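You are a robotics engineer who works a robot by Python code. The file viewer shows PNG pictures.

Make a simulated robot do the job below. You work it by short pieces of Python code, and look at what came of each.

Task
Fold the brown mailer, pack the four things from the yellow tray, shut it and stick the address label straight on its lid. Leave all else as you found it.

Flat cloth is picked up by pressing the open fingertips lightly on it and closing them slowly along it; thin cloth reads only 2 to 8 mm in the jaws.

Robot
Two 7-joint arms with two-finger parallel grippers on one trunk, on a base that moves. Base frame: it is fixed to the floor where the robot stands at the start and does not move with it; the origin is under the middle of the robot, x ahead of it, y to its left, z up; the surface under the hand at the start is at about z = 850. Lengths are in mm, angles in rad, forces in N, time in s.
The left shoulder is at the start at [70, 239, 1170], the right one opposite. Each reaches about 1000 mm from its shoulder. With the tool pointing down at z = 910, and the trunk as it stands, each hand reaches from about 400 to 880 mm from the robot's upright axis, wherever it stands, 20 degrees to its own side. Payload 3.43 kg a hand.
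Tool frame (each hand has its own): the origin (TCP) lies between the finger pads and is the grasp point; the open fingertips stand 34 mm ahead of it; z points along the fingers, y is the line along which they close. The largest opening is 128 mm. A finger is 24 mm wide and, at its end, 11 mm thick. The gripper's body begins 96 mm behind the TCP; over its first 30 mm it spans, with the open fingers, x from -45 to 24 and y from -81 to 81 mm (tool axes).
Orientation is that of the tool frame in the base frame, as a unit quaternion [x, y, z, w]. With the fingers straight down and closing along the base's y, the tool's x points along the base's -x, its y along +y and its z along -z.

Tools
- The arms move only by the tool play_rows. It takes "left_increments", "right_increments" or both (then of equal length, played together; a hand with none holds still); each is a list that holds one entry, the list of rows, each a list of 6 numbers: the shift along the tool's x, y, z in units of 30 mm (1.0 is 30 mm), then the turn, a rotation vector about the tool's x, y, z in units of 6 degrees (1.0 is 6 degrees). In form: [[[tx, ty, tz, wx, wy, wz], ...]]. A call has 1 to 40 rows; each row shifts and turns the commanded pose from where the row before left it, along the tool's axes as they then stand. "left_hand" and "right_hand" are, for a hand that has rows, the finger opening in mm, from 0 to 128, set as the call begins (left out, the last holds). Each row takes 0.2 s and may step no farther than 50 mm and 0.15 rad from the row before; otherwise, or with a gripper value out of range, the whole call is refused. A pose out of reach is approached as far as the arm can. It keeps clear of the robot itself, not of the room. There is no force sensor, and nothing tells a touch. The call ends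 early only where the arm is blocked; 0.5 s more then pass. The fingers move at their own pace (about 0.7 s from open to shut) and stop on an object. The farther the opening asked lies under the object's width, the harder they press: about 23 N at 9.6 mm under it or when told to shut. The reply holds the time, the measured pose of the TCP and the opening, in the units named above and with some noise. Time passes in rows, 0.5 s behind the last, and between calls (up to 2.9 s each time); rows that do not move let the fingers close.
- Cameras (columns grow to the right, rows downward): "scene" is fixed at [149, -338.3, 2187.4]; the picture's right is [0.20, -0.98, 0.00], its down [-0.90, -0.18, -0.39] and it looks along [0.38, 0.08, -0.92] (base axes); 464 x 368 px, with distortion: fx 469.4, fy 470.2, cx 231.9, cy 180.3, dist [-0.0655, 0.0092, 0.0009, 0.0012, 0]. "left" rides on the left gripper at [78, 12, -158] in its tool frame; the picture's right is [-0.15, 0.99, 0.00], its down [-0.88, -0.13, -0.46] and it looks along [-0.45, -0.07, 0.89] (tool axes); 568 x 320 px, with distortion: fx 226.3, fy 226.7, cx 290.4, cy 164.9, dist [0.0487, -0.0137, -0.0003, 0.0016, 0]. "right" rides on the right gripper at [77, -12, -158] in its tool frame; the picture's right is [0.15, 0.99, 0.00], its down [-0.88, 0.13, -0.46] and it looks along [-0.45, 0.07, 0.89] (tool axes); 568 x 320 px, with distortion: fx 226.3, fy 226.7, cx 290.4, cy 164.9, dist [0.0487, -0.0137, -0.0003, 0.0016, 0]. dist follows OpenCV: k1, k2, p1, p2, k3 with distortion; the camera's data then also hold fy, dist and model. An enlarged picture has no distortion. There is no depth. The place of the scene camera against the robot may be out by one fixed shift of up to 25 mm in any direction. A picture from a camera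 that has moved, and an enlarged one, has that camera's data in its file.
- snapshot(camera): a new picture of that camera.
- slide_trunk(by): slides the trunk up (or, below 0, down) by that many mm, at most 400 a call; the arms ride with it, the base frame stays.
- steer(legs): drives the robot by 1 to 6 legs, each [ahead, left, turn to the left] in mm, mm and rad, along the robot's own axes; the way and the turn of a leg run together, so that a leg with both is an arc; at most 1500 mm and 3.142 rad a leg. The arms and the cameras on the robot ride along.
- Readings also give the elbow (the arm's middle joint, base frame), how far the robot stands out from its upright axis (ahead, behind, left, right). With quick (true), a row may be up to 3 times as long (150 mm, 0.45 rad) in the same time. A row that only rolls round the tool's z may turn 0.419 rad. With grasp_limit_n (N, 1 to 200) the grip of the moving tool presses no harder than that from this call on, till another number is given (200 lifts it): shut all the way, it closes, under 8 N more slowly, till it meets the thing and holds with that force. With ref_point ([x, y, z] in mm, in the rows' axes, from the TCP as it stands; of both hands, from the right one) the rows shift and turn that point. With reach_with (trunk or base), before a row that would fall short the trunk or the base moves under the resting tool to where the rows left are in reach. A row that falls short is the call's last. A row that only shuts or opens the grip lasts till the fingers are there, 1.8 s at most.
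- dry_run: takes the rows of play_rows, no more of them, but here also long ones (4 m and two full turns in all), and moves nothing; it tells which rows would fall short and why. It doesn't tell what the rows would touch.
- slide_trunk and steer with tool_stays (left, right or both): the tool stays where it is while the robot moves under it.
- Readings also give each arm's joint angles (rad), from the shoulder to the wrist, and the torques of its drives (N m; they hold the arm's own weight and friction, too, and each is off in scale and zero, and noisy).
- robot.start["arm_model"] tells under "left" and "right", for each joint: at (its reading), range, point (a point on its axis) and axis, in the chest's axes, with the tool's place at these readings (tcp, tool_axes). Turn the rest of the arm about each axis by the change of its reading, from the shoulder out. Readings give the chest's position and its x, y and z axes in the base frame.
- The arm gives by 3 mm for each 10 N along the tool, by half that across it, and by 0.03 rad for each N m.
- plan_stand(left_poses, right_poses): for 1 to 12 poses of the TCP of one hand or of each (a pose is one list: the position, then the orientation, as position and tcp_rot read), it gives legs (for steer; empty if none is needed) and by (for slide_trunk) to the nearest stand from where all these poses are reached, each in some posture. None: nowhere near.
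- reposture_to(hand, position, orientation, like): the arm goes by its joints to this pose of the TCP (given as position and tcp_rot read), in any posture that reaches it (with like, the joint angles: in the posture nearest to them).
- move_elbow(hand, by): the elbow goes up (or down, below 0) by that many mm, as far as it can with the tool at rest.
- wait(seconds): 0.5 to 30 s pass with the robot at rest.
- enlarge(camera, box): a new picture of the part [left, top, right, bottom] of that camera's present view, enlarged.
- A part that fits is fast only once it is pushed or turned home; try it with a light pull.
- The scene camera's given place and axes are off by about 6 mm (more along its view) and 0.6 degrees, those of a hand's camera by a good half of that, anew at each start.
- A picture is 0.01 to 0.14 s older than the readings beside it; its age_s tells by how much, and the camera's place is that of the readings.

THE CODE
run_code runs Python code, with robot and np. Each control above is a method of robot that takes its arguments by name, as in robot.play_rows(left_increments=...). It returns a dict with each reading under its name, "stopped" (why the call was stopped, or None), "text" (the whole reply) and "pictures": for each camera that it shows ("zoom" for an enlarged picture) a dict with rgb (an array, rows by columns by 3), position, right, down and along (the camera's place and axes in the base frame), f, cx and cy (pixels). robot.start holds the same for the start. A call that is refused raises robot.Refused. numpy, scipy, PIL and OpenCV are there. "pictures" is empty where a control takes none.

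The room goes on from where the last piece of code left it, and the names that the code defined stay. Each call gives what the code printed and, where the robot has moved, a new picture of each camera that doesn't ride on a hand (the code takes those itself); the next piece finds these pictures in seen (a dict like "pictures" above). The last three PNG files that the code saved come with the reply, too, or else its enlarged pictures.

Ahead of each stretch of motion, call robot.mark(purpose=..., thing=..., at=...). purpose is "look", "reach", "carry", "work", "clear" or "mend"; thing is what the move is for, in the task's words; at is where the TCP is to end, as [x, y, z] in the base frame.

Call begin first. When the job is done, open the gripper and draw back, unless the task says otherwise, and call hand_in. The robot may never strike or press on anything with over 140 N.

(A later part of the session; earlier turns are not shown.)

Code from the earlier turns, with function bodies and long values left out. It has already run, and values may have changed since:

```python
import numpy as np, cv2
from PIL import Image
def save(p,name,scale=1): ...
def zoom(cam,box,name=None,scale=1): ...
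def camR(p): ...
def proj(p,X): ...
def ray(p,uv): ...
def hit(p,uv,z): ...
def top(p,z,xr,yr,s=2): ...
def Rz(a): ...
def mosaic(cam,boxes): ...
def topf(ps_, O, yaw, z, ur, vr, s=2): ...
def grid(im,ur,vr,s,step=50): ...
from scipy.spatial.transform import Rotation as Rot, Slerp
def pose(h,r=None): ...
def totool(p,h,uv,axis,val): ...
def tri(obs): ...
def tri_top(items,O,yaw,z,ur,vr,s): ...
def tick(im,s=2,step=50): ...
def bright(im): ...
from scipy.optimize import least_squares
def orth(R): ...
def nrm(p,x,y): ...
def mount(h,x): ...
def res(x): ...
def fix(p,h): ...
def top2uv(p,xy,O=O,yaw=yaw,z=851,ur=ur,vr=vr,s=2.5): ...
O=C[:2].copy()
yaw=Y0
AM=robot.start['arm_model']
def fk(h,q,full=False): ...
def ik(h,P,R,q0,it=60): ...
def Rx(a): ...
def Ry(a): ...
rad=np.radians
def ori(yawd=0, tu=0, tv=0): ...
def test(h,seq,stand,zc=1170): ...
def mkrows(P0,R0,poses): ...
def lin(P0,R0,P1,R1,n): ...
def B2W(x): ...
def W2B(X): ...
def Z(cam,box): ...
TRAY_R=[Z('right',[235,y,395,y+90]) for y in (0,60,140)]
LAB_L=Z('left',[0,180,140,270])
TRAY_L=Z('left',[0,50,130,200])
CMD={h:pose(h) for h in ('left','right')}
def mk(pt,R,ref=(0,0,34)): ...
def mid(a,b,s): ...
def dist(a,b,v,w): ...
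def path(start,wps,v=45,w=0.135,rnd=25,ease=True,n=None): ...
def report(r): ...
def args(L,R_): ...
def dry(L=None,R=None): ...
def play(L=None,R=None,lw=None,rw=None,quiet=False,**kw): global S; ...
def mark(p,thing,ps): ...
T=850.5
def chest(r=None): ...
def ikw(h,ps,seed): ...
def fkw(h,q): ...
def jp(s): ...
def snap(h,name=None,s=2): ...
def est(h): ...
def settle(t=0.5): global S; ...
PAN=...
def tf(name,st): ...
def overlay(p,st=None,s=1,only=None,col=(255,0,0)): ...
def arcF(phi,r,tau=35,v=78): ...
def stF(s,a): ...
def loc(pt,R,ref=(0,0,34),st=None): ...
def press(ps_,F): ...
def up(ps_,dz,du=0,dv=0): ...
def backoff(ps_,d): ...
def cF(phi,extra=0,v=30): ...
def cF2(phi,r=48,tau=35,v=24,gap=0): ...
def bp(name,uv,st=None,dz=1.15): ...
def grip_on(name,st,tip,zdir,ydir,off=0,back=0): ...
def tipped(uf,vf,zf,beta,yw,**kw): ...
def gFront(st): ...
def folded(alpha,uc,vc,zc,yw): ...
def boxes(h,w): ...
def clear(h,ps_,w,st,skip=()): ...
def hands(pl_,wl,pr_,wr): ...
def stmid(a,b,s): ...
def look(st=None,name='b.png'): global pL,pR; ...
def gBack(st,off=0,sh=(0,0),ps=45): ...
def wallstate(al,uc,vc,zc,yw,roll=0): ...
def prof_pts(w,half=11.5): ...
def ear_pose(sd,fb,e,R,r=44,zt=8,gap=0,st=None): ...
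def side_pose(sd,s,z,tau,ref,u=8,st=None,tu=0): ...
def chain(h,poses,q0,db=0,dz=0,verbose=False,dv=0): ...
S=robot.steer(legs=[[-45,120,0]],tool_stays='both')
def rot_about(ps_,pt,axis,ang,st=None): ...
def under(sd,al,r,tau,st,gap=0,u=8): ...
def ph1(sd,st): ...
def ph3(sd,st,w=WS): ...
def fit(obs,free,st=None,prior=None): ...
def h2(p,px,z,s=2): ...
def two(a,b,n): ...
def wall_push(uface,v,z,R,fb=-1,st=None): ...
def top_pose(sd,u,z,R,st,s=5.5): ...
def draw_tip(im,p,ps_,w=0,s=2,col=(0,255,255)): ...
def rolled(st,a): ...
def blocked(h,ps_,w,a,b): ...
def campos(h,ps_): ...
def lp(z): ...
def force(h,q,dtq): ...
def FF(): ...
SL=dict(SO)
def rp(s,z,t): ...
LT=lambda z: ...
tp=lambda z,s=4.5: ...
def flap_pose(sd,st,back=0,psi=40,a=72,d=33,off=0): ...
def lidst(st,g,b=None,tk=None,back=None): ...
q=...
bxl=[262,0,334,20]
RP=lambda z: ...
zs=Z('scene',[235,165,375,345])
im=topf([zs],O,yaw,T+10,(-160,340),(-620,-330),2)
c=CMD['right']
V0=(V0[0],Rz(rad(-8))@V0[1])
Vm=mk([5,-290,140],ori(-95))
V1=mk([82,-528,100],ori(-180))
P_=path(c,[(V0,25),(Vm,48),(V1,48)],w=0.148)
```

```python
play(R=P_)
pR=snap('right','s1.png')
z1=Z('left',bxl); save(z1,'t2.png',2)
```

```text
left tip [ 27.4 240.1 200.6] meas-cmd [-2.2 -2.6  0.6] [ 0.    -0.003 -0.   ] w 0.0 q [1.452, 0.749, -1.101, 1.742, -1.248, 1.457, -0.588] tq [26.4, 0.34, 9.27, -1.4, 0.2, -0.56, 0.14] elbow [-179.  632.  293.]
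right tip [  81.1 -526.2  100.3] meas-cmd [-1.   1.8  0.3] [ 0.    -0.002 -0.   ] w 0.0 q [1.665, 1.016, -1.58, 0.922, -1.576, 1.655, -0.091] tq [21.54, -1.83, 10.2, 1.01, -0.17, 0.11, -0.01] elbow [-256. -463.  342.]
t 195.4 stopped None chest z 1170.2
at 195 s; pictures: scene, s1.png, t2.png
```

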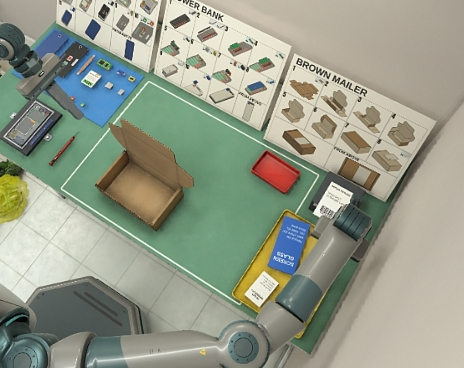

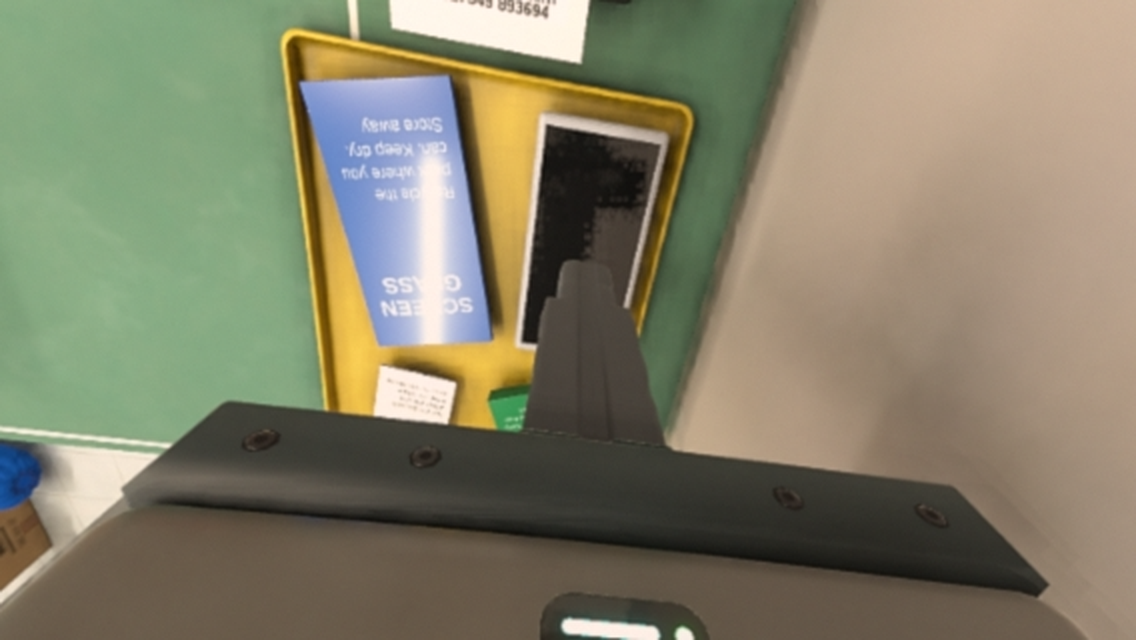

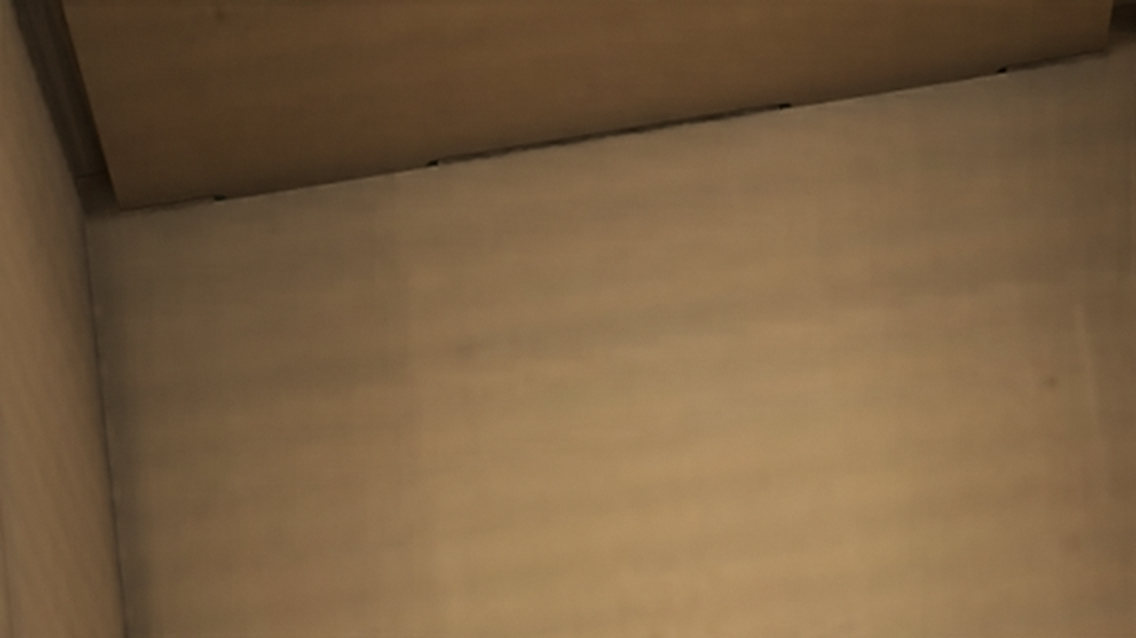

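```python
ta=Z('right',[130,10,370,145]); tb=Z('right',[140,120,330,227])
Image.fromarray(np.vstack([cv2.resize(x['rgb'],None,fx=2,fy=2,interpolation=cv2.INTER_CUBIC) for x in (ta,tb)])).save('t1.png')
print(W2B(ta['position']),W2B(TRAY_R['position']),W2B(TRAY_L['position']),TRAY_R['rgb'].shape,TRAY_L['rgb'].shape)
save(TRAY_R,'t2.png',2); save(TRAY_L,'t3.png',2)
```

```text
Traceback (most recent call last):
  File "code154", line 3, in <module>
    print(W2B(ta['position']),W2B(TRAY_R['position']),W2B(TRAY_L['position']),TRAY_R['rgb'].shape,TRAY_L['rgb'].shape)
                                  ~~~~~~^^^^^^^^^^^^
TypeError: list indices must be integers or slices, not str
at 195 s; pictures: t1.png
```

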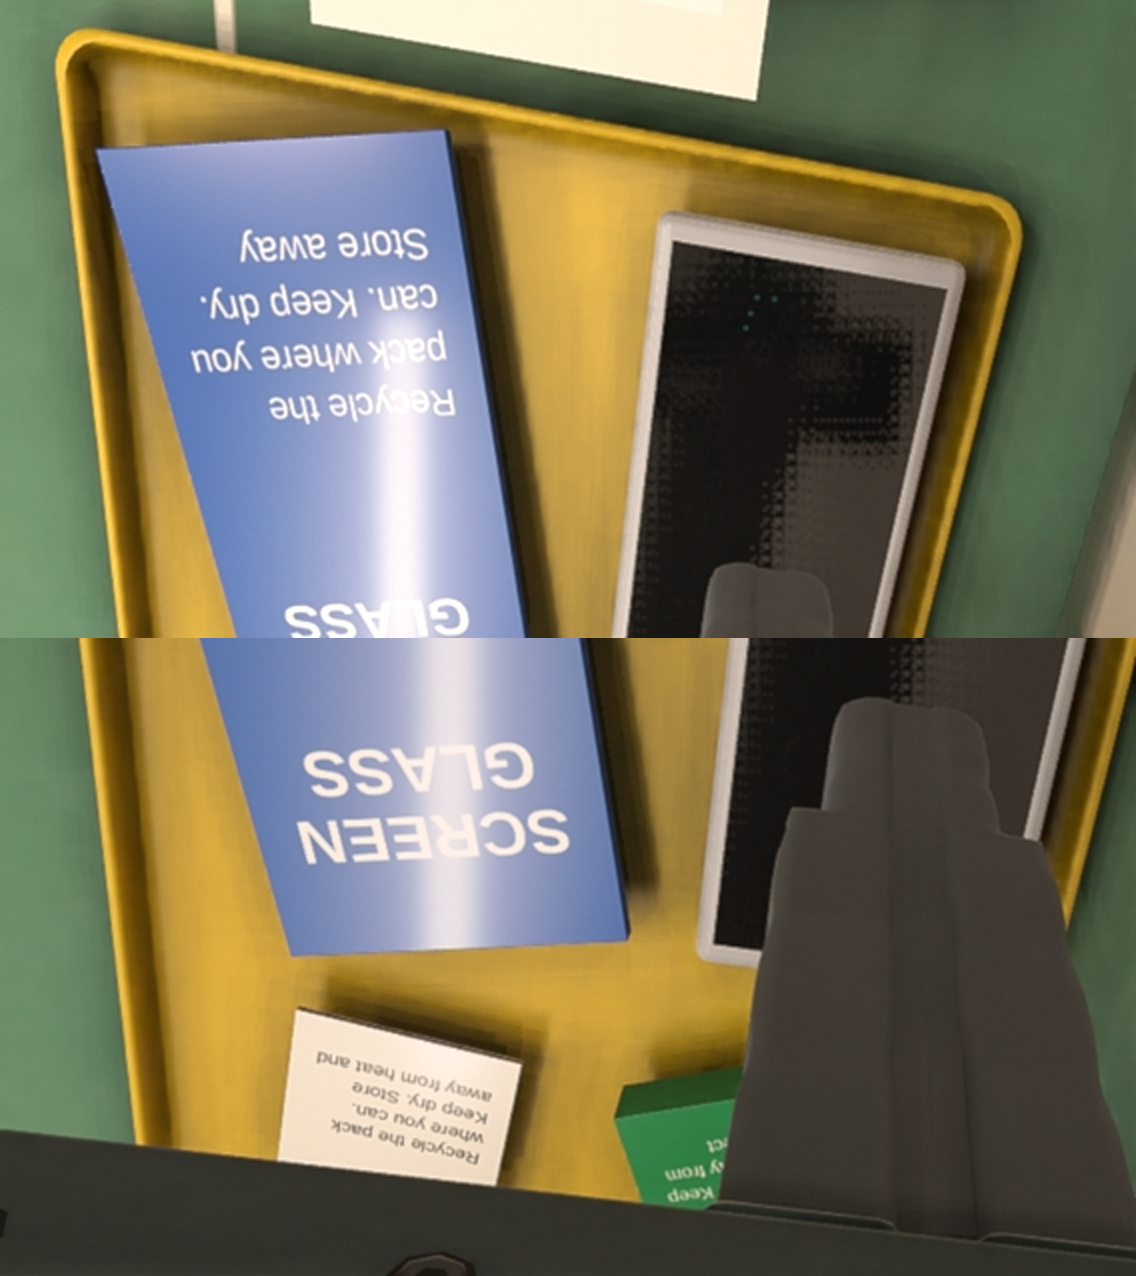

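```python
for n,L_ in (('R',TRAY_R),('L',TRAY_L),('LAB',LAB_L)):
    L_=L_ if isinstance(L_,list) else [L_]
    print(n,[(W2B(p['position']).round().tolist(),p['rgb'].shape,round(p['f'])) for p in L_])
def stack(ps_,n,s=2):
    w=max(p['rgb'].shape[1] for p in ps_)*s
    ims=[cv2.resize(p['rgb'],None,fx=s,fy=s,interpolation=cv2.INTER_CUBIC) for p in ps_]
    Image.fromarray(np.vstack([np.pad(i,((0,0),(0,w-i.shape[1]),(0,0))) for i in ims])).save(n); print([i.shape[0] for i in ims])
stack(TRAY_R,'t2.png'); stack(TRAY_L if isinstance(TRAY_L,list) else [TRAY_L],'t3.png')
```

```text
R [([-79.0, -498.0, 429.0], (319, 568, 3), 814), ([-79.0, -498.0, 429.0], (319, 568, 3), 810), ([-79.0, -498.0, 429.0], (319, 568, 3), 807)]
L [([-32.0, 84.0, 450.0], (319, 568, 3), 494)]
LAB [([-32.0, 84.0, 450.0], (319, 568, 3), 821)]
[638, 638, 638]
[638]
at 195 s; pictures: t2.png, t3.png
```

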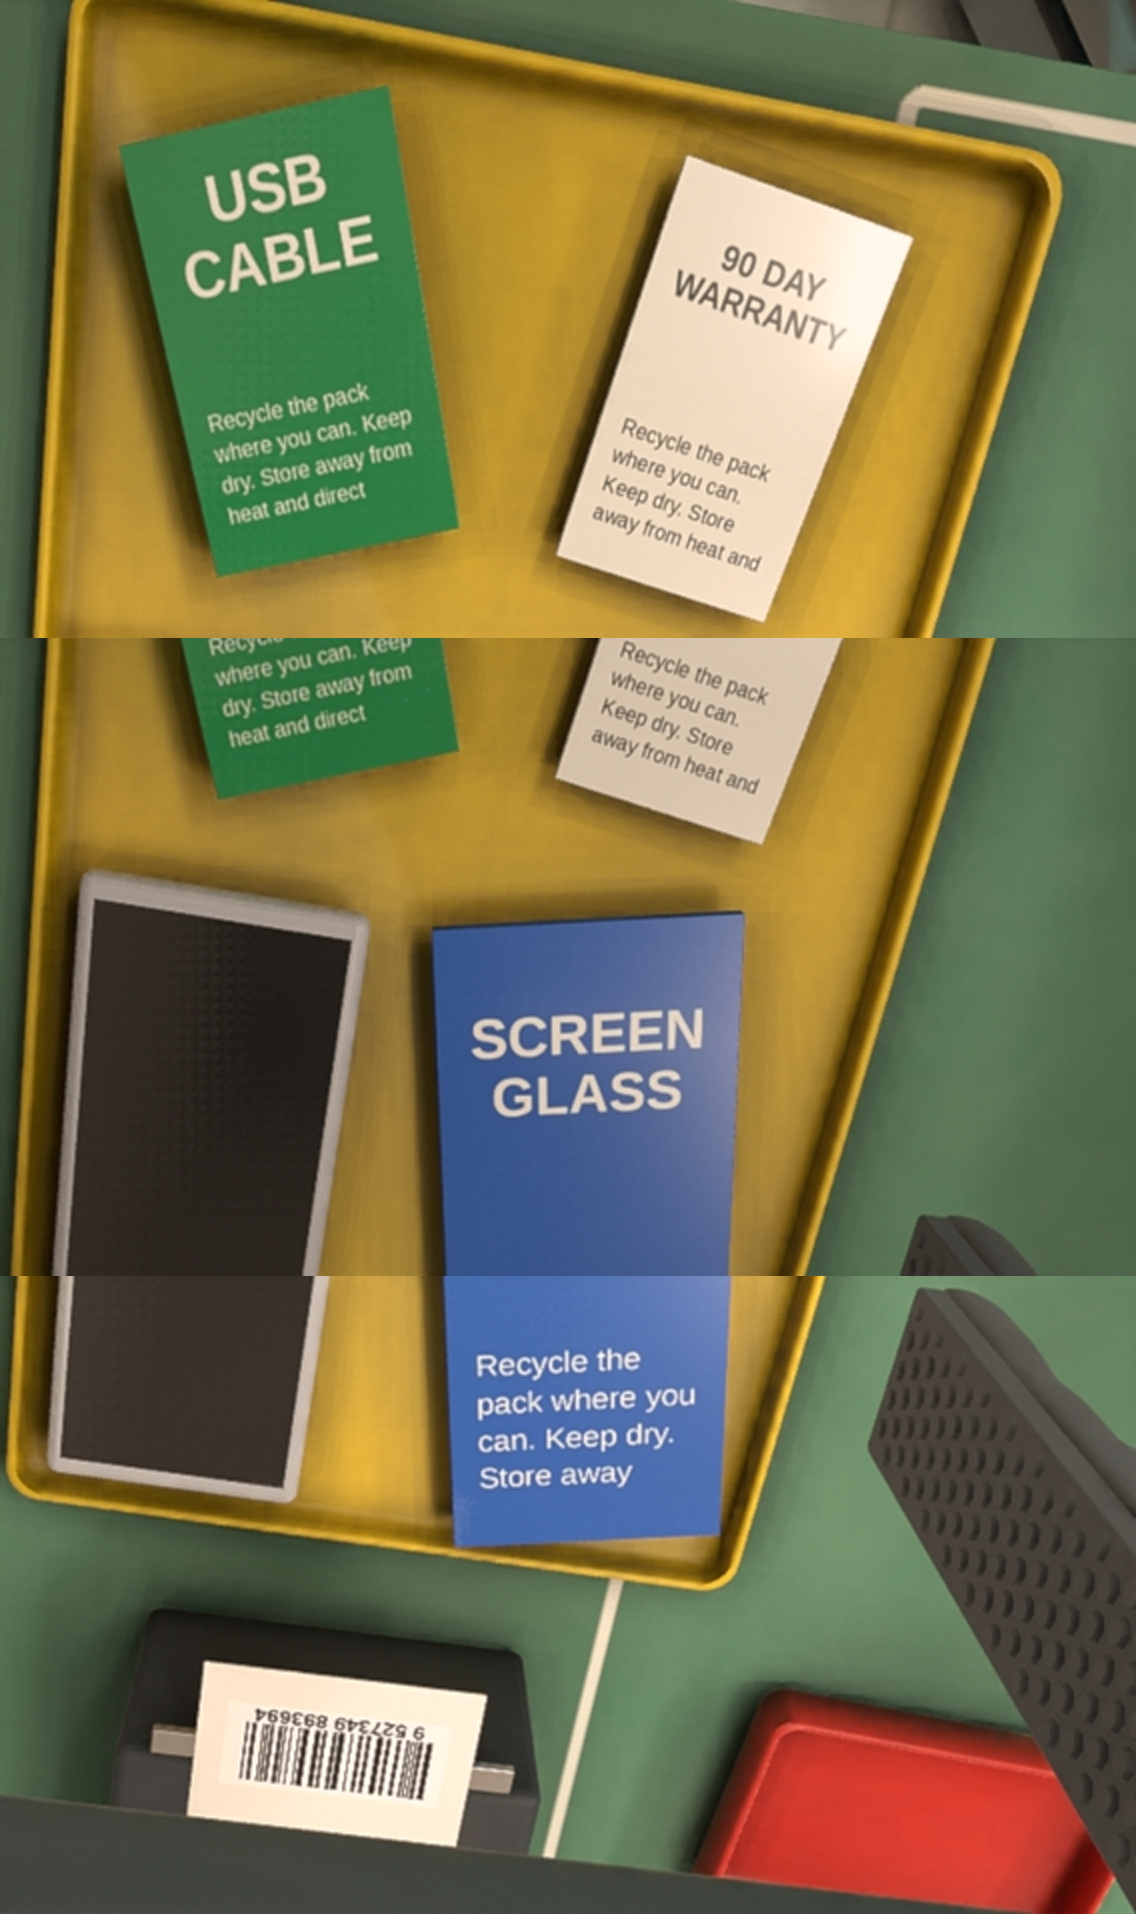

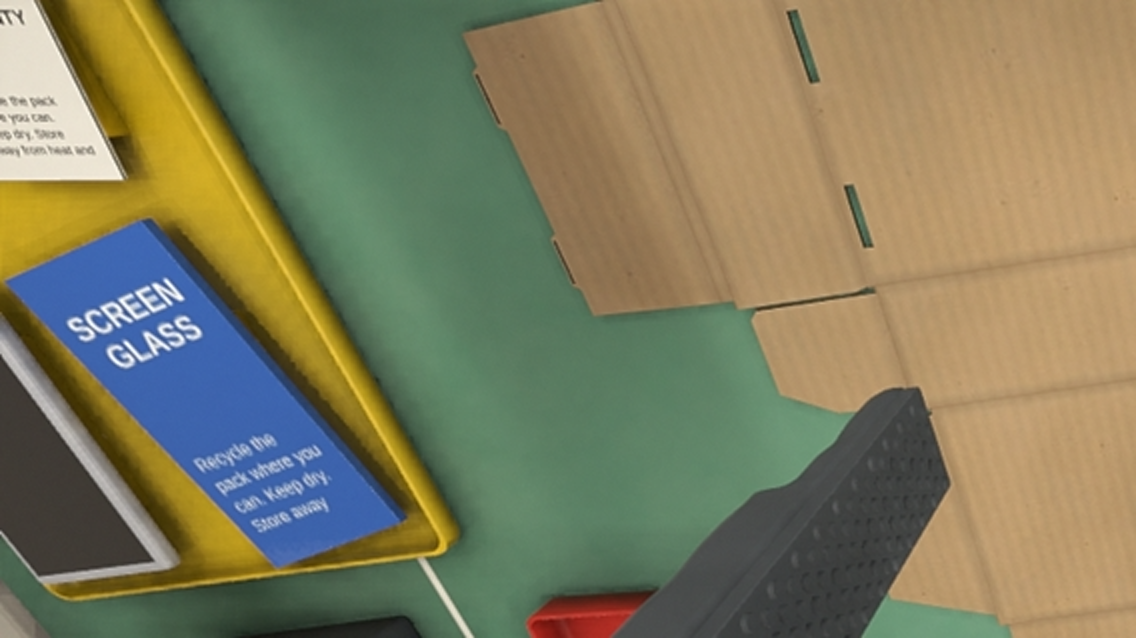

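```python
TL=TRAY_L[0] if isinstance(TRAY_L,list) else TRAY_L
def T3_(name,obs):
    X,e=tri([(p,q(px)) for p,px in obs]); print(name,W2B(X).round(1),e); return W2B(X)
q=lambda px:(np.array(px,float)+.5)/2-.5
R0,R1,R2=TRAY_R
G=dict(fl=T3_('glass fl',[(ta,(96,149)),(R2,(720,1535-1276)),(TL,(399,523))]),fr=T3_('glass fr',[(ta,(444,130)),(R2,(455,1547-1276)),(TL,(277,568))]),
 nl=T3_('glass nl',[(tb,(291,955-638)),(R1,(744,914-638)),(TL,(143,218))]),nr=T3_('glass nr',[(tb,(627,940-638)),(R1,(432,929-638)),(TL,(6,281))]))
Ph=dict(fl=T3_('ph fl',[(ta,(673,241)),(R2,(284,1488-1276)),(TL,(155,560))]),fr=T3_('ph fr',[(ta,(947,289)),(R2,(60,1457-1276)),(TL,(40,578))]),nl=T3_('ph nl',[(tb,(714,945-638)),(R1,(351,941-638))]))
Cd=dict(fl=T3_('card fl',[(tb,(298,1010-638)),(R0,(764,622)),(TL,(123,179))]),fr=T3_('card fr',[(tb,(521,1064-638)),(R0,(556,555))]))
Us=dict(fl=T3_('usb fl',[(tb,(615,1117-638)),(R0,(459,527))]))
T3_('label nr',[(ta,(757,101)),(R2,(204,1661-1276))]); T3_('label nl',[(ta,(311,23)),(R2,(487,1695-1276))])
T3_('rim corner far right',[(ta,(1008,203)),(R2,(17,1492-1276))]); T3_('rim corner far left',[(ta,(70,40)),(R2,(729,1579-1276)),(TL,(437,548))])
```

```text
glass fl [ 140.3 -368.4   18.7] [1.7, 0.3, 1.5]
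glass fr [ 155.8 -444.4   17.8] [1.9, 0.6, 1.5]
glass nl [ -14.1 -399.3   17.3] [2.3, 1.1, 1.9]
glass nr [   1.5 -475.7   17.7] [2.2, 0.5, 2.1]
ph fl [ 141.1 -497.    21.9] [1.8, 0.8, 1.2]
ph fr [ 141.  -560.7   22. ] [2.3, 0.3, 2.1]
ph nl [   5.7 -496.1   26.5] [0.3, 0.3]
card fl [ -30.4 -399.    15.4] [2.3, 0.5, 2.0]
card fr [ -37.9 -452.9   19.1] [0.1, 0.1]
usb fl [ -41.7 -477.5   30.2] [0.3, 0.3]
label nr [ 166.9 -512.3   76. ] [0.5, 0.5]
label nl [ 167.  -436.6   75.3] [0.4, 0.4]
rim corner far right [ 158.4 -573.    14.9] [0.6, 0.6]
rim corner far left [ 159.1 -361.6   13.1] [1.0, 1.5, 1.2]
at 195 s; pictures: none, as the robot has not moved
```

```python
for n,p,pts in (('ta',ta,[(223,3),(227,50)]),('R2',R2,[(615,1585-1276),(549,1852-1276)]),('TL',TL,[(422,560),(470,634)]),('R0',R0,[(907,118)])):
    print(n,[h2(p,x,0).round(1) for x in pts])
# bundle: unknown shift of the old right and old left views, unknown points
ob={'gfl':[(0,ta,(96,149)),(1,R2,(720,259)),(2,TL,(399,523))],'gfr':[(0,ta,(444,130)),(1,R2,(455,271)),(2,TL,(277,568))],'gnl':[(0,tb,(291,317)),(1,R1,(744,276)),(2,TL,(143,218))],'gnr':[(0,tb,(627,302)),(1,R1,(432,291)),(2,TL,(6,281))],
'pfl':[(0,ta,(673,241)),(1,R2,(284,212)),(2,TL,(155,560))],'pfr':[(0,ta,(947,289)),(1,R2,(60,181)),(2,TL,(40,578))],'pnl':[(0,tb,(714,307)),(1,R1,(351,303))],
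'cfl':[(0,tb,(298,372)),(1,R0,(764,622)),(2,TL,(123,179))],'cfr':[(0,tb,(521,426)),(1,R0,(556,555))],'ufl':[(0,tb,(615,479)),(1,R0,(459,527))],'lnr':[(0,ta,(757,101)),(1,R2,(204,385))],'lnl':[(0,ta,(311,23)),(1,R2,(487,419))]}
def shifted(p,d):
    z=dict(p); z['position']=np.array(p['position'])+Rz(yaw)@d; return z
def res(x,pr=False):
    D=[np.zeros(3),np.r_[x[0:2],0],np.r_[x[2:4],0]]; out=[]; P_={}
    for k,L_ in ob.items():
        X,e=tri([(shifted(p,D[i]),q(px)) for i,p,px in L_]); P_[k]=W2B(X)
        for i,p,px in L_:
            pp=shifted(p,D[i]); out+=list((proj(pp,X)[0]-q(px))*np.linalg.norm(X-pp['position'])/p['f'])
    v0=h2(ta,(227,50),0)[1]
    out+=[3*(h2(shifted(R2,D[1]),(615,309),0)[1]-v0),3*(h2(shifted(TL,D[2]),(422,560),0)[1]-v0)]
    if pr: return P_,D
    return np.array(out)
so=least_squares(res,np.zeros(4)); PT,DD=res(so.x,True); print(so.x.round(1),np.abs(so.fun).max().round(1))
for k,v in PT.items(): print(k,v.round(1))
```

```text
ta [array([ 171.6, -390.6,    0. ]), array([ 162.5, -390.9,    0. ])]
R2 [array([ 172.8, -390.8,    0. ]), array([ 280.9, -390.8,    0. ])]
TL [array([ 171.8, -387.4,    0. ]), array([ 219.9, -386.4,    0. ])]
R0 [array([-137.9, -390.9,    0. ])]
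[-1.9 -0.2 -2.9 -3.5] 0.9
gfl [ 138.3 -369.4   20.1]
gfr [ 153.7 -445.1   19.3]
gnl [ -15.8 -400.    18.2]
gnr [-2.000e-01 -4.762e+02  1.850e+01]
pfl [ 139.1 -497.4   23.2]
pfr [ 139.  -561.    23.1]
pnl [   4.3 -496.1   24.1]
cfl [ -32.  -399.6   16.3]
cfr [ -39.6 -452.6   16.8]
ufl [ -43.4 -477.4   28. ]
lnr [ 167.  -512.4   73.1]
lnl [ 167.1 -436.    72.7]
at 195 s; pictures: none, as the robot has not moved
```

```python
def thick(p,top,bot,zt):
    X=hit(p,[q(top)],T+zt)[0]; v=ray(p,q(bot))[0]; o=np.array(p['position']); t=((X-o)[:2]@v[:2])/(v[:2]@v[:2]); return round(float(X[2]-(o+t*v)[2]),1)
TLs=shifted(TL,DD[2]); R0s,R1s,R2s=[shifted(p,DD[1]) for p in TRAY_R]
print('glass',thick(TLs,(143,218),(153,219),18.5),thick(TLs,(399,523),(407,519),19.5),'usb',thick(tb,(615,479),(622,449),28),'card',thick(tb,(298,372),(299,368),16.5),thick(TLs,(123,179),(127,178),16.5),'phone',thick(TLs,(168,568),(179,563),23.2))
def rect(name,P_):
    P_=np.array(P_)[:,:2]; c=P_.mean(0); a=(P_[0]+P_[1]-P_[2]-P_[3])/2; b=(P_[0]+P_[3]-P_[1]-P_[2])/2
    print(name,'centre',c.round(1),'len',np.linalg.norm(a).round(1),'wid',np.linalg.norm(b).round(1),'yaw',np.degrees(np.arctan2(a[1],a[0])).round(1),np.degrees(np.arctan2(-b[0],b[1])).round(1)); return c
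IT={}
IT['glass']=rect('glass',[h2(ta,(96,149),19),h2(ta,(444,130),19),h2(tb,(627,302),19),h2(tb,(291,317),19)])
IT['phone']=rect('screen',[h2(ta,(673,241),23.3),h2(ta,(947,289),23.3),h2(R1s,(94,261),23.3),h2(tb,(714,307),23.3)])
IT['card']=rect('card',[h2(R0s,x,16.5) for x in ((764,622),(556,555),(686,155),(913,239))])
IT['usb']=rect('usb',[h2(R0s,x,28) for x in ((459,527),(217,576),(120,146),(388,86))])
print('phone outer',h2(ta,(657,225),21).round(1),h2(ta,(966,270),21).round(1),h2(ta,(613,632),21).round(1),h2(ta,(882,635),21).round(1))
zc=Z('right',[310,100,350,140]); save(zc,'t2.png',2)
print('rim',h2(ta,(931,632),14).round(1),h2(ta,(944,632),14).round(1),h2(ta,(1010,250),14).round(1),h2(ta,(1023,250),14).round(1), 'left rim',h2(ta,(116,632),14).round(1),h2(ta,(130,632),14).round(1))
P,R_=ta['tool']; print('pic-cmd',(Rz(-yaw)@(P-CMD['right'][0])).round(1),(Rz(-yaw)@Rot.from_matrix(R_@CMD['right'][1].T).as_rotvec()).round(3))
```

```text
glass 3.5 4.8 usb 12.1 card 1.4 1.7 phone 5.4
glass centre [  69.2 -422.5] len 157.4 wid 77.8 yaw 11.4 11.4
screen centre [  71.5 -528.6] len 135.4 wid 63.3 yaw -0.7 -0.3
card centre [ -77.8 -420.1] len 85.0 wid 53.7 yaw -8.2 -8.4
usb centre [ -75.  -518.6] len 86.9 wid 57.3 yaw 19.2 19.2
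phone outer [ 142.1 -493.6   21. ] [ 143.4 -565.    21. ] [  41.8 -492.6   21. ] [  51.8 -564.1   21. ]
rim [  52.  -578.5   14. ] [  52.5 -582.1   14. ] [ 148.8 -575.5   14. ] [ 149.3 -578.5   14. ] left rim [  18.4 -356.9   14. ] [  19.  -360.7   14. ]
pic-cmd [-0.8  1.2  1.3] [-0.     0.001 -0.002]
at 195 s; pictures: t2.png
```

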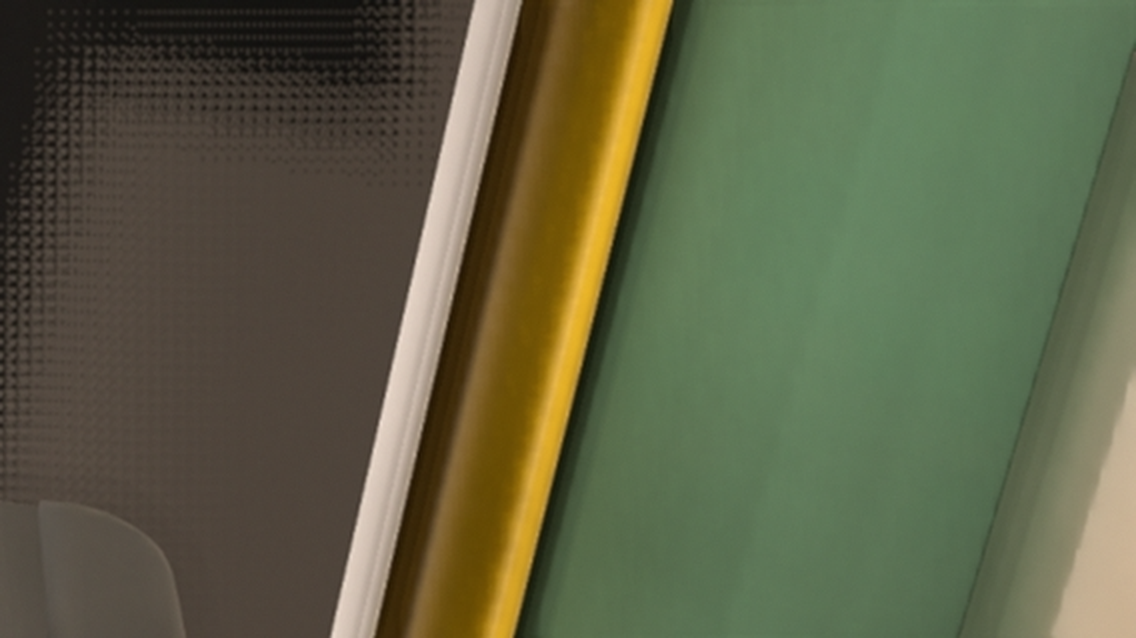

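```python
import time
for k,v in PAN.items(): print(k,v[0],v[1],v[2],np.round(v[3],1).tolist())
print(yaw, {k:S[k] for k in S if k not in ('pictures','text')} if isinstance(S,dict) else S)
look(SL,'a.png')
```

```text
floor None None None [[-66.0, -107.7], [66.0, -107.7], [66.0, 107.7], [-66.0, 107.7]]
front floor (-66, 0) (0, 1, 0) [[-66.0, 104.7], [-128.5, 104.7], [-128.5, 10.0], [-118.0, 0.0], [-128.5, -10.0], [-128.5, -104.7], [-66.0, -104.7]]
back floor (66, 0) (0, -1, 0) [[66.0, 104.7], [128.7, 104.7], [128.7, -104.7], [66.0, -104.7]]
lid back (128.7, 0) (0, -1, 0) [[128.7, 96.7], [258.0, 96.7], [258.0, -96.7], [128.7, -96.7]]
tuck lid (258, 0) (0, -1, 0) [[258.0, 92.0], [293.0, 92.0], [304.0, 89.0], [311.5, 81.5], [314.5, 70.0], [314.5, -70.0], [311.5, -81.5], [304.0, -89.0], [293.0, -92.0], [258.0, -92.0]]
earFL front (0, 104.7) (1, 0, 0) [[-69.2, 104.7], [-69.2, 162.3], [-73.3, 166.3], [-110.7, 166.3], [-124.5, 141.7], [-126.6, 104.7]]
earBL back (0, 104.7) (1, 0, 0) [[69.2, 104.7], [69.2, 162.3], [73.3, 166.3], [110.7, 166.3], [124.5, 141.7], [126.6, 104.7]]
outL floor (0, 107.7) (1, 0, 0) [[-66.0, 107.7], [-67.4, 114.0], [-67.4, 170.7], [67.4, 170.7], [67.4, 114.0], [66.0, 107.7]]
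stripL outL (0, 170.7) (1, 0, 0) [[-63.3, 170.7], [-63.3, 177.0], [63.3, 177.0], [63.3, 170.7]]
inL stripL (0, 177) (1, 0, 0) [[-63.3, 177.0], [-60.3, 237.7], [-47.5, 237.7], [-46.0, 240.6], [-24.0, 240.6], [-22.5, 237.7], [22.5, 237.7], [24.0, 240.6], [46.0, 240.6], [47.5, 237.7], [60.3, 237.7], [63.3, 177.0]]
flapL lid (0, 96.7) (1, 0, 0) [[131.0, 96.7], [133.0, 105.0], [137.0, 113.0], [145.0, 123.0], [155.0, 131.0], [170.0, 141.0], [186.0, 150.3], [232.0, 150.3], [250.5, 96.7]]
earFR front (0, -104.7) (-1, 0, 0) [[-69.2, -104.7], [-69.2, -162.3], [-73.3, -166.3], [-110.7, -166.3], [-124.5, -141.7], [-126.6, -104.7]]
earBR back (0, -104.7) (-1, 0, 0) [[69.2, -104.7], [69.2, -162.3], [73.3, -166.3], [110.7, -166.3], [124.5, -141.7], [126.6, -104.7]]
outR floor (0, -107.7) (-1, 0, 0) [[-66.0, -107.7], [-67.4, -114.0], [-67.4, -170.7], [67.4, -170.7], [67.4, -114.0], [66.0, -107.7]]
stripR outR (0, -170.7) (-1, 0, 0) [[-63.3, -170.7], [-63.3, -177.0], [63.3, -177.0], [63.3, -170.7]]
inR stripR (0, -177) (-1, 0, 0) [[-63.3, -177.0], [-60.3, -237.7], [-47.5, -237.7], [-46.0, -240.6], [-24.0, -240.6], [-22.5, -237.7], [22.5, -237.7], [24.0, -240.6], [46.0, -240.6], [47.5, -237.7], [60.3, -237.7], [63.3, -177.0]]
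flapR lid (0, -96.7) (-1, 0, 0) [[131.0, -96.7], [133.0, -105.0], [137.0, -113.0], [145.0, -123.0], [155.0, -131.0], [170.0, -141.0], [186.0, -150.3], [232.0, -150.3], [250.5, -96.7]]
-0.37166571214752686 {'stopped': None, 'time_s': 195.4, 'left_position': [740.1, 236.9, 1079.0], 'left_tcp_rot': [-0.526, 0.796, -0.167, -0.25], 'left_width': 0.0, 'left_joint angles': [1.452, 0.749, -1.101, 1.742, -1.248, 1.457, -0.588], 'left_joint torques': [26.4, 0.34, 9.27, -1.4, 0.2, -0.56, 0.14], 'left_elbow': [682.9, 659.1, 1143.1], 'right_position': [504.2, -514.5, 984.8], 'right_tcp_rot': [0.983, -0.185, 0.001, 0.0], 'right_width': 0.0, 'right_joint angles': [1.665, 1.016, -1.58, 0.922, -1.576, 1.655, -0.091], 'right_joint torques': [21.54, -1.83, 10.2, 1.01, -0.17, 0.11, -0.01], 'right_elbow': [213.0, -333.5, 1192.3], "right joints allow a turn about the tool's z of": [2.967, -2.793], 'trunk travel left (down, up)': [-650.0, 290.0], 'robot x, y, heading': [123.7, 326.2, -0.374], 'stands out': [759.0, 299.0, 594.0, 717.0], 'chest position': [129.1, 326.6, 1170.2], 'chest axes': [[0.9332, -0.3594, -0.0043], [0.3594, 0.9332, 0.0009], [0.0037, -0.0024, 1.0]]}
at 195 s; pictures: a.png
```

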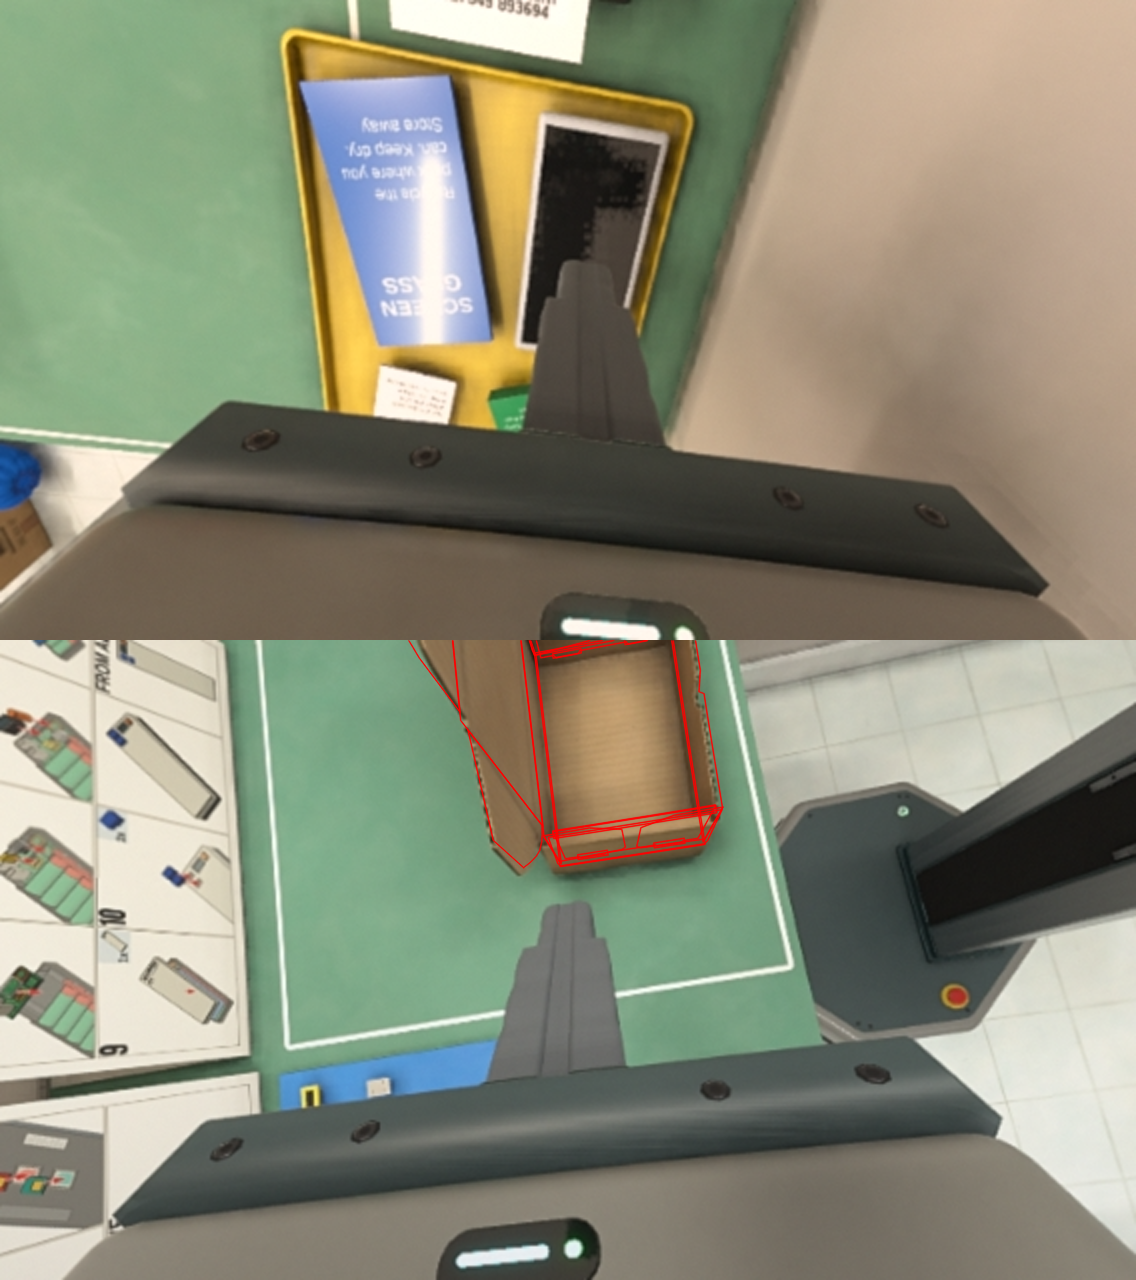

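```python
zb=Z('left',[220,0,380,130]); print(zb['rgb'].shape)
S2=dict(SL,v=34)
Image.fromarray(np.hstack([cv2.resize(zb['rgb'],None,fx=1.5,fy=1.5,interpolation=cv2.INTER_CUBIC),overlay(zb,S2,1.5)])).save('a.png')
ps=robot.snapshot(camera='scene')['pictures']['scene']; save(ps,'b.png',2)
```

```text
(319, 568, 3)
at 195 s; pictures: a.png, b.png
```

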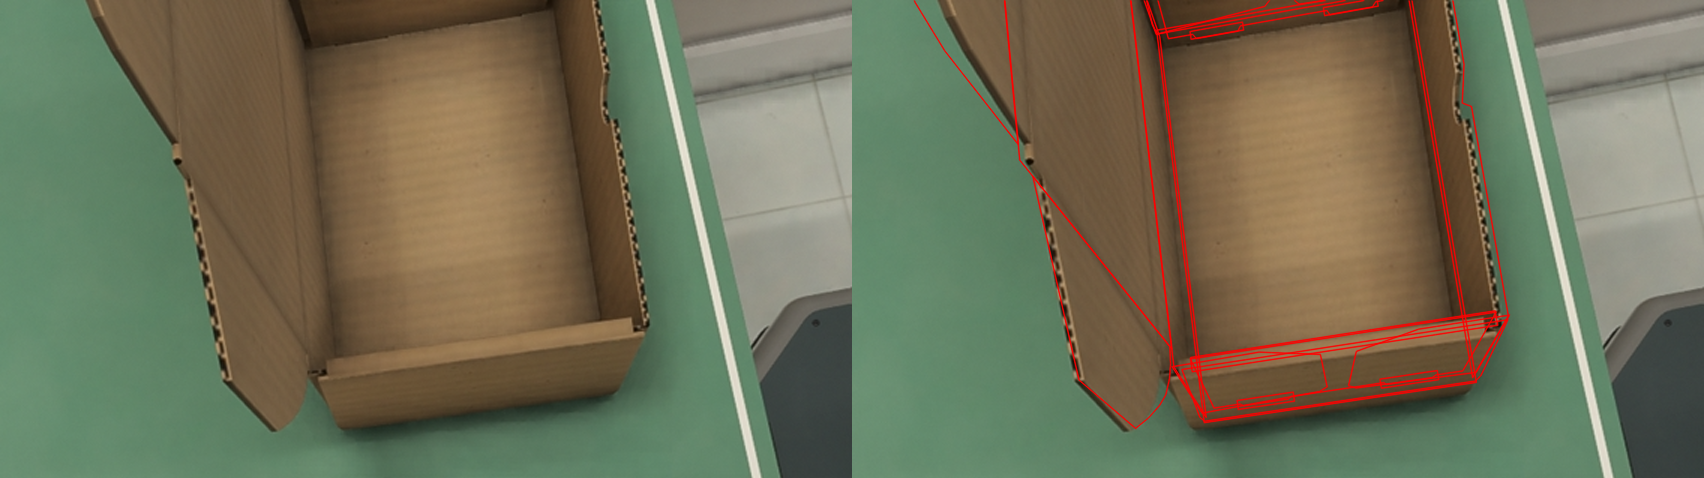

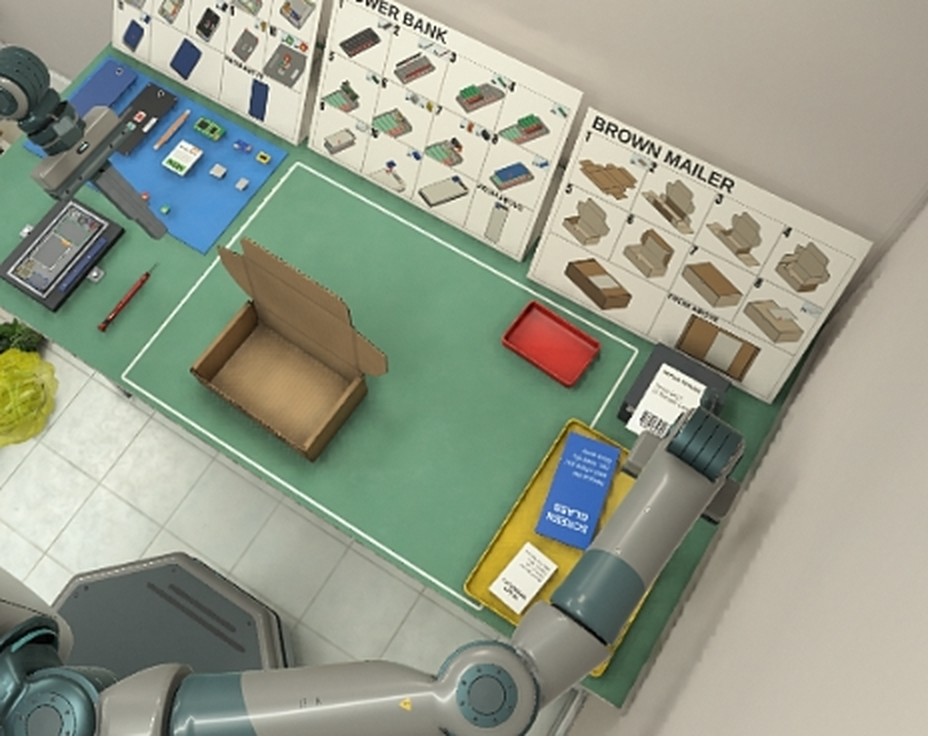

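```python
obs=[(zb,1.5,'outL',(66,107.7),(341,429),-1.2),(zb,1.5,'outL',(-66,107.7),(614,392),-1.2),(zb,1.5,'outL',(67.4,170.7),(318,377),-1.2),(zb,1.5,'outL',(-67.4,170.7),(645,333),-1.2),
(zb,1.5,'front',(-118,0),(606,112),0),(zb,1.5,'flapL',(232,150.3),(226,379),0),(zb,1.5,'flapL',(186,150.3),(276,430),0),(zb,1.5,'flapL',(250.5,96.7),(188,179),0),
(zb,1.5,'floor',(64.8,-100),(308,48),1.2),(zb,1.5,'floor',(-64.8,-100),(553,10),1.2)]
SB=fit(obs,['u','v','yaw','lid','front'],S2)
Image.fromarray(overlay(zb,SB,2)).save('a.png')
# phone plan
c=IT['phone']; Rg=ori(-180.5)
G=mk((c[0]+0.8,c[1]-1.2,12.0),Rg)
print(W2B(G[0]))
PL=loc((8,0,4.5),ori(-90),st=SB)
for w_ in (84,):
    print(clear('right',PL,w_,SB,skip=('floor',))[:6])
for uu in (-10,-5,0,5):
    print(uu,clear('right',loc((uu,0,4.5),ori(-90),st=SB),84,SB,skip=('floor','table'))[:3],clear('right',loc((uu,0,90),ori(-90),st=SB),84,SB,skip=('floor','table'))[:3])
```

```text
{'u': -23.6, 'v': 36.6, 'yaw': -2.8, 'lid': 0.1, 'front': 87.2} res mm [ 0.6  0.4  0.   1.2 -0.   1.1 -0.1  1.2 -0.  -0.2  0.2  1.  -0.5  0.9
  0.1 -0.9 -1.6 -1.5  1.2 -2.9]
[  72.33277083 -529.83222864   46.        ]
[(0.7, 'shank+', 'back'), (1.2, 'body', 'lid'), (2.6, 'shank+', 'lid'), (4.4, 'tip+', 'back'), (4.5, 'tip+', 'table'), (4.5, 'tip-', 'table')]
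-10 [(-3.0, 'shank-', 'front'), (2.1, 'tip-', 'front'), (18.7, 'shank+', 'back')] [(25.9, 'tip-', 'front'), (26.5, 'shank+', 'lid'), (26.8, 'body', 'tuck')]
-5 [(2.0, 'shank-', 'front'), (7.0, 'tip-', 'front'), (13.7, 'shank+', 'back')] [(21.6, 'shank+', 'lid'), (21.9, 'body', 'tuck'), (24.9, 'tip+', 'lid')]
0 [(7.0, 'shank-', 'front'), (8.7, 'shank+', 'back'), (9.2, 'body', 'lid')] [(16.6, 'shank+', 'lid'), (16.9, 'body', 'tuck'), (20.0, 'tip+', 'lid')]
5 [(3.7, 'shank+', 'back'), (4.2, 'body', 'lid'), (5.6, 'shank+', 'lid')] [(11.6, 'shank+', 'lid'), (12.1, 'body', 'tuck'), (15.0, 'tip+', 'lid')]
at 195 s; pictures: a.png
```

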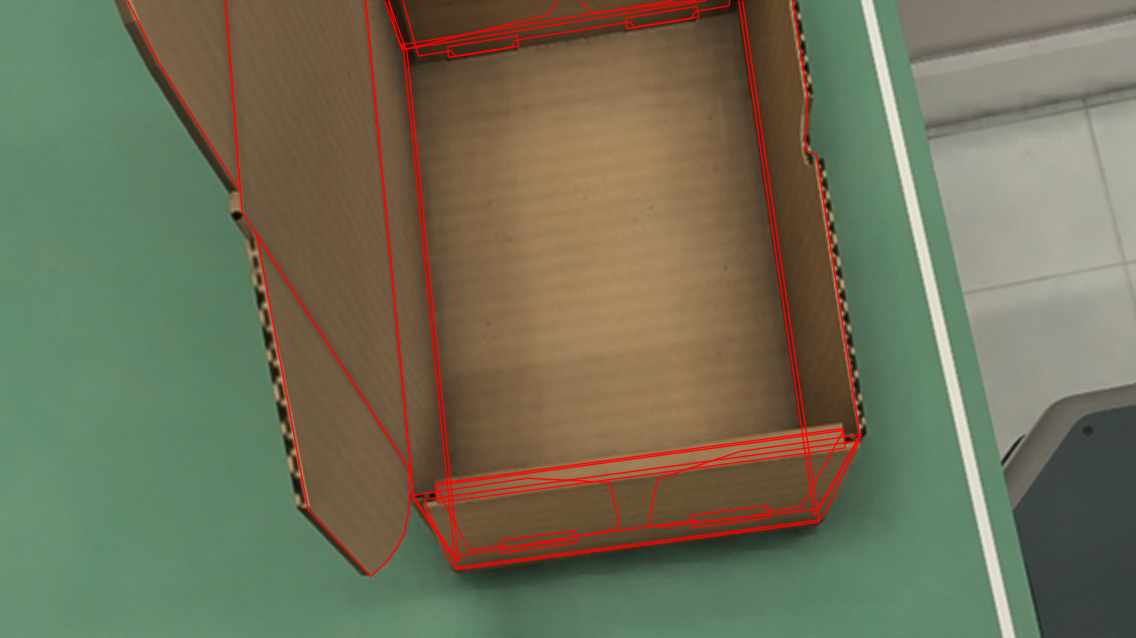

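```python
c=IT['phone']; Rg=ori(-180.5)
G=mk((c[0]+0.8,c[1]-1.2,14.0),Rg)
mark('reach','phone',G)
pth=path(CMD['right'],[up(G,18)],v=25)
play(R=pth,rw=82)
pR=snap('right')
def tipdraw(p,pz,w,s=2,name='a.png'):
    im=cv2.resize(p['rgb'],None,fx=s,fy=s,interpolation=cv2.INTER_CUBIC)
    Image.fromarray(draw_tip(im,p,pz,w,s)).save(name)
zz=Z('right',[190,70,400,200]); tipdraw(zz,(pR['tool'][0]+np.array([0,0,-18]),pR['tool'][1]),82)
save(pR,'b.png',2)
```

```text
left tip [ 27.4 240.  200.6] meas-cmd [-2.1 -2.7  0.6] [ 0.    -0.003 -0.   ] w 0.0 q [1.452, 0.749, -1.101, 1.742, -1.248, 1.457, -0.588] tq [27.44, 0.33, 9.06, -1.26, 0.18, -0.51, 0.13] elbow [-179.  632.  293.]
right tip [  73.6 -528.2   31.5] meas-cmd [ 1.3  1.5 -0.5] [ 0.002  0.002 -0.002] w 81.4 q [1.548, 1.047, -1.578, 0.97, -1.566, 1.541, -0.065] tq [22.39, 1.75, 12.55, -0.23, -0.28, 0.25, 0.08] elbow [-265. -472.  314.]
t 197.3 stopped None chest z 1170.2
at 197 s; pictures: scene, a.png, b.png
```

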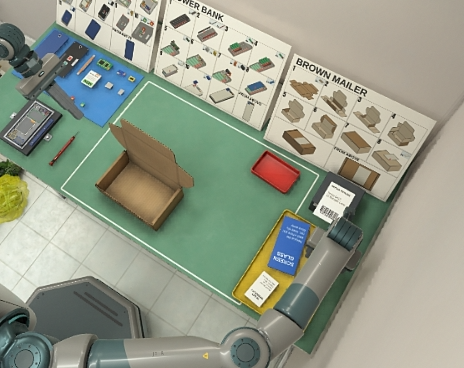

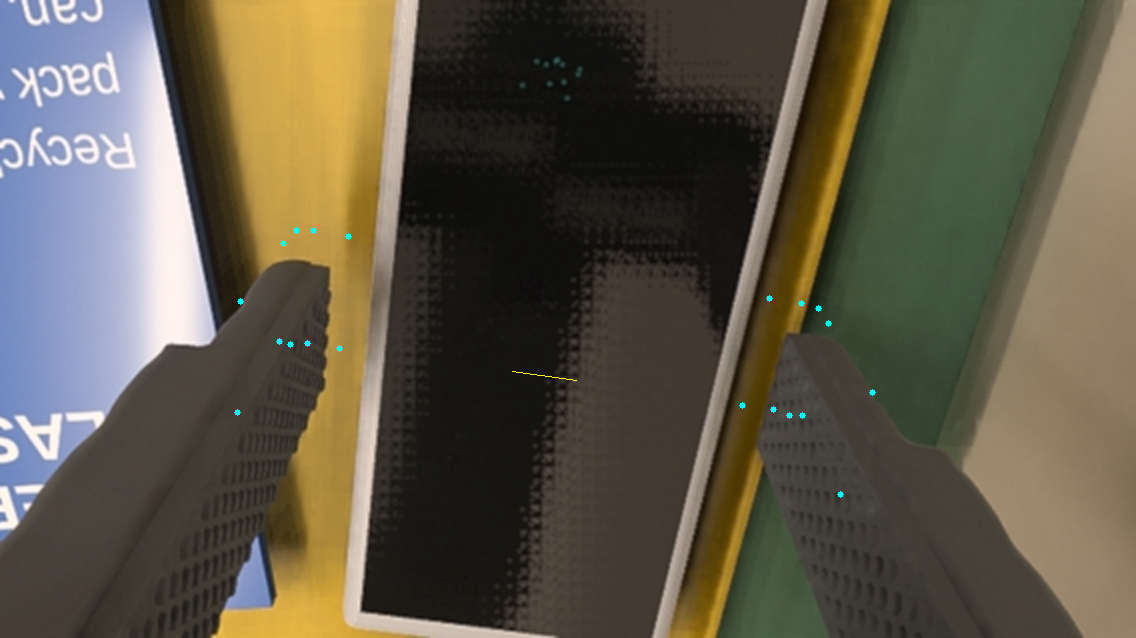

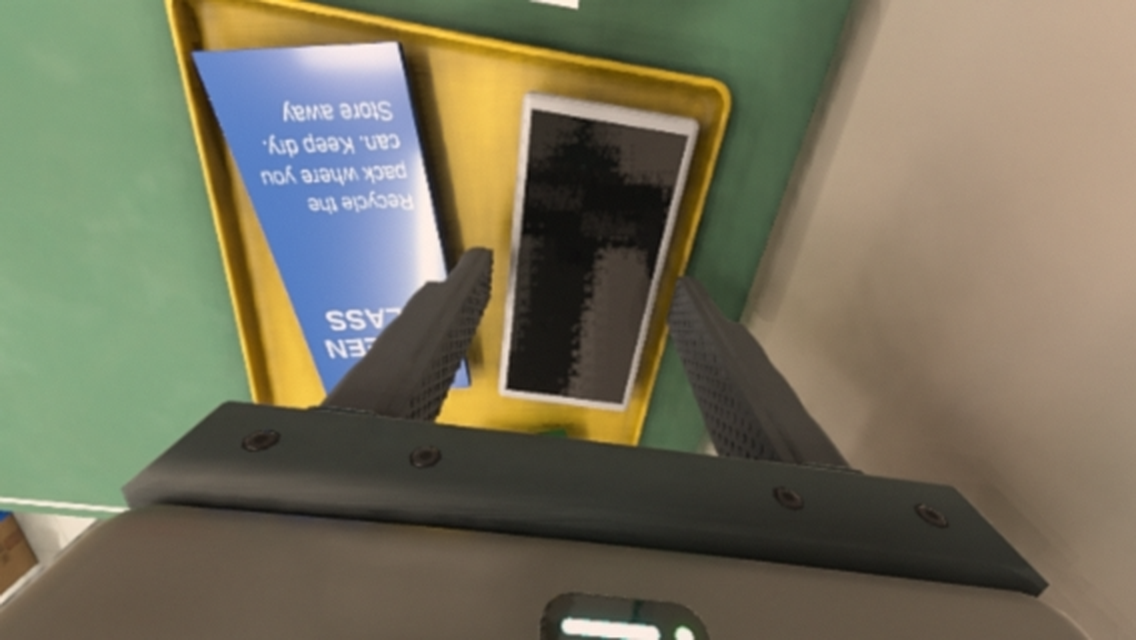

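```python
play(R=path(CMD['right'],[G],v=12),quiet=True)
r=play(R=[G],rw=0,grasp_limit_n=16)
print(r['right_width'])
pR=snap('right','a.png')
SB['lid']=0.0
AB=loc((1,0,100),ori(-90),st=SB)
W1=up(G,75,-10,15); W2=mk((-28,-215,120),ori(-97))
pth=path(G,[(up(G,25),25),W1,W2,AB],v=48,rnd=45)
print(len(pth),[clear('right',p_,72,SB)[0] for p_ in pth[-9:]])
dry(R=pth)
```

```text
left tip [ 27.4 240.3 200.5] meas-cmd [-2.1 -2.4  0.5] [ 0.    -0.003 -0.   ] w 0.0 q [1.452, 0.747, -1.101, 1.742, -1.248, 1.457, -0.588] tq [27.3, 0.5, 9.94, -1.67, 0.23, -0.58, 0.17] elbow [-178.  633.  294.]
right tip [  72.7 -527.9   13.2] meas-cmd [ 0.4  1.7 -0.8] [0.006 0.003 0.   ] w 71.5 q [1.517, 1.045, -1.576, 0.965, -1.56, 1.511, -0.07] tq [20.99, 1.61, 11.54, -0.22, -0.61, 0.44, -0.1] elbow [-263. -471.  307.]
t 199.6 stopped None chest z 1170.2
71.5
19 [(113.3, 'tip+', 'table'), (116.0, 'tip+', 'table'), (95.6, 'shank+', 'flapR'), (48.2, 'shank+', 'flapR'), (19.0, 'shank+', 'flapR'), (14.2, 'body', 'tuck'), (15.4, 'body', 'tuck'), (16.6, 'body', 'tuck'), (17.0, 'body', 'tuck')]
dry: every row is in reach
at 200 s; pictures: scene, a.png
```

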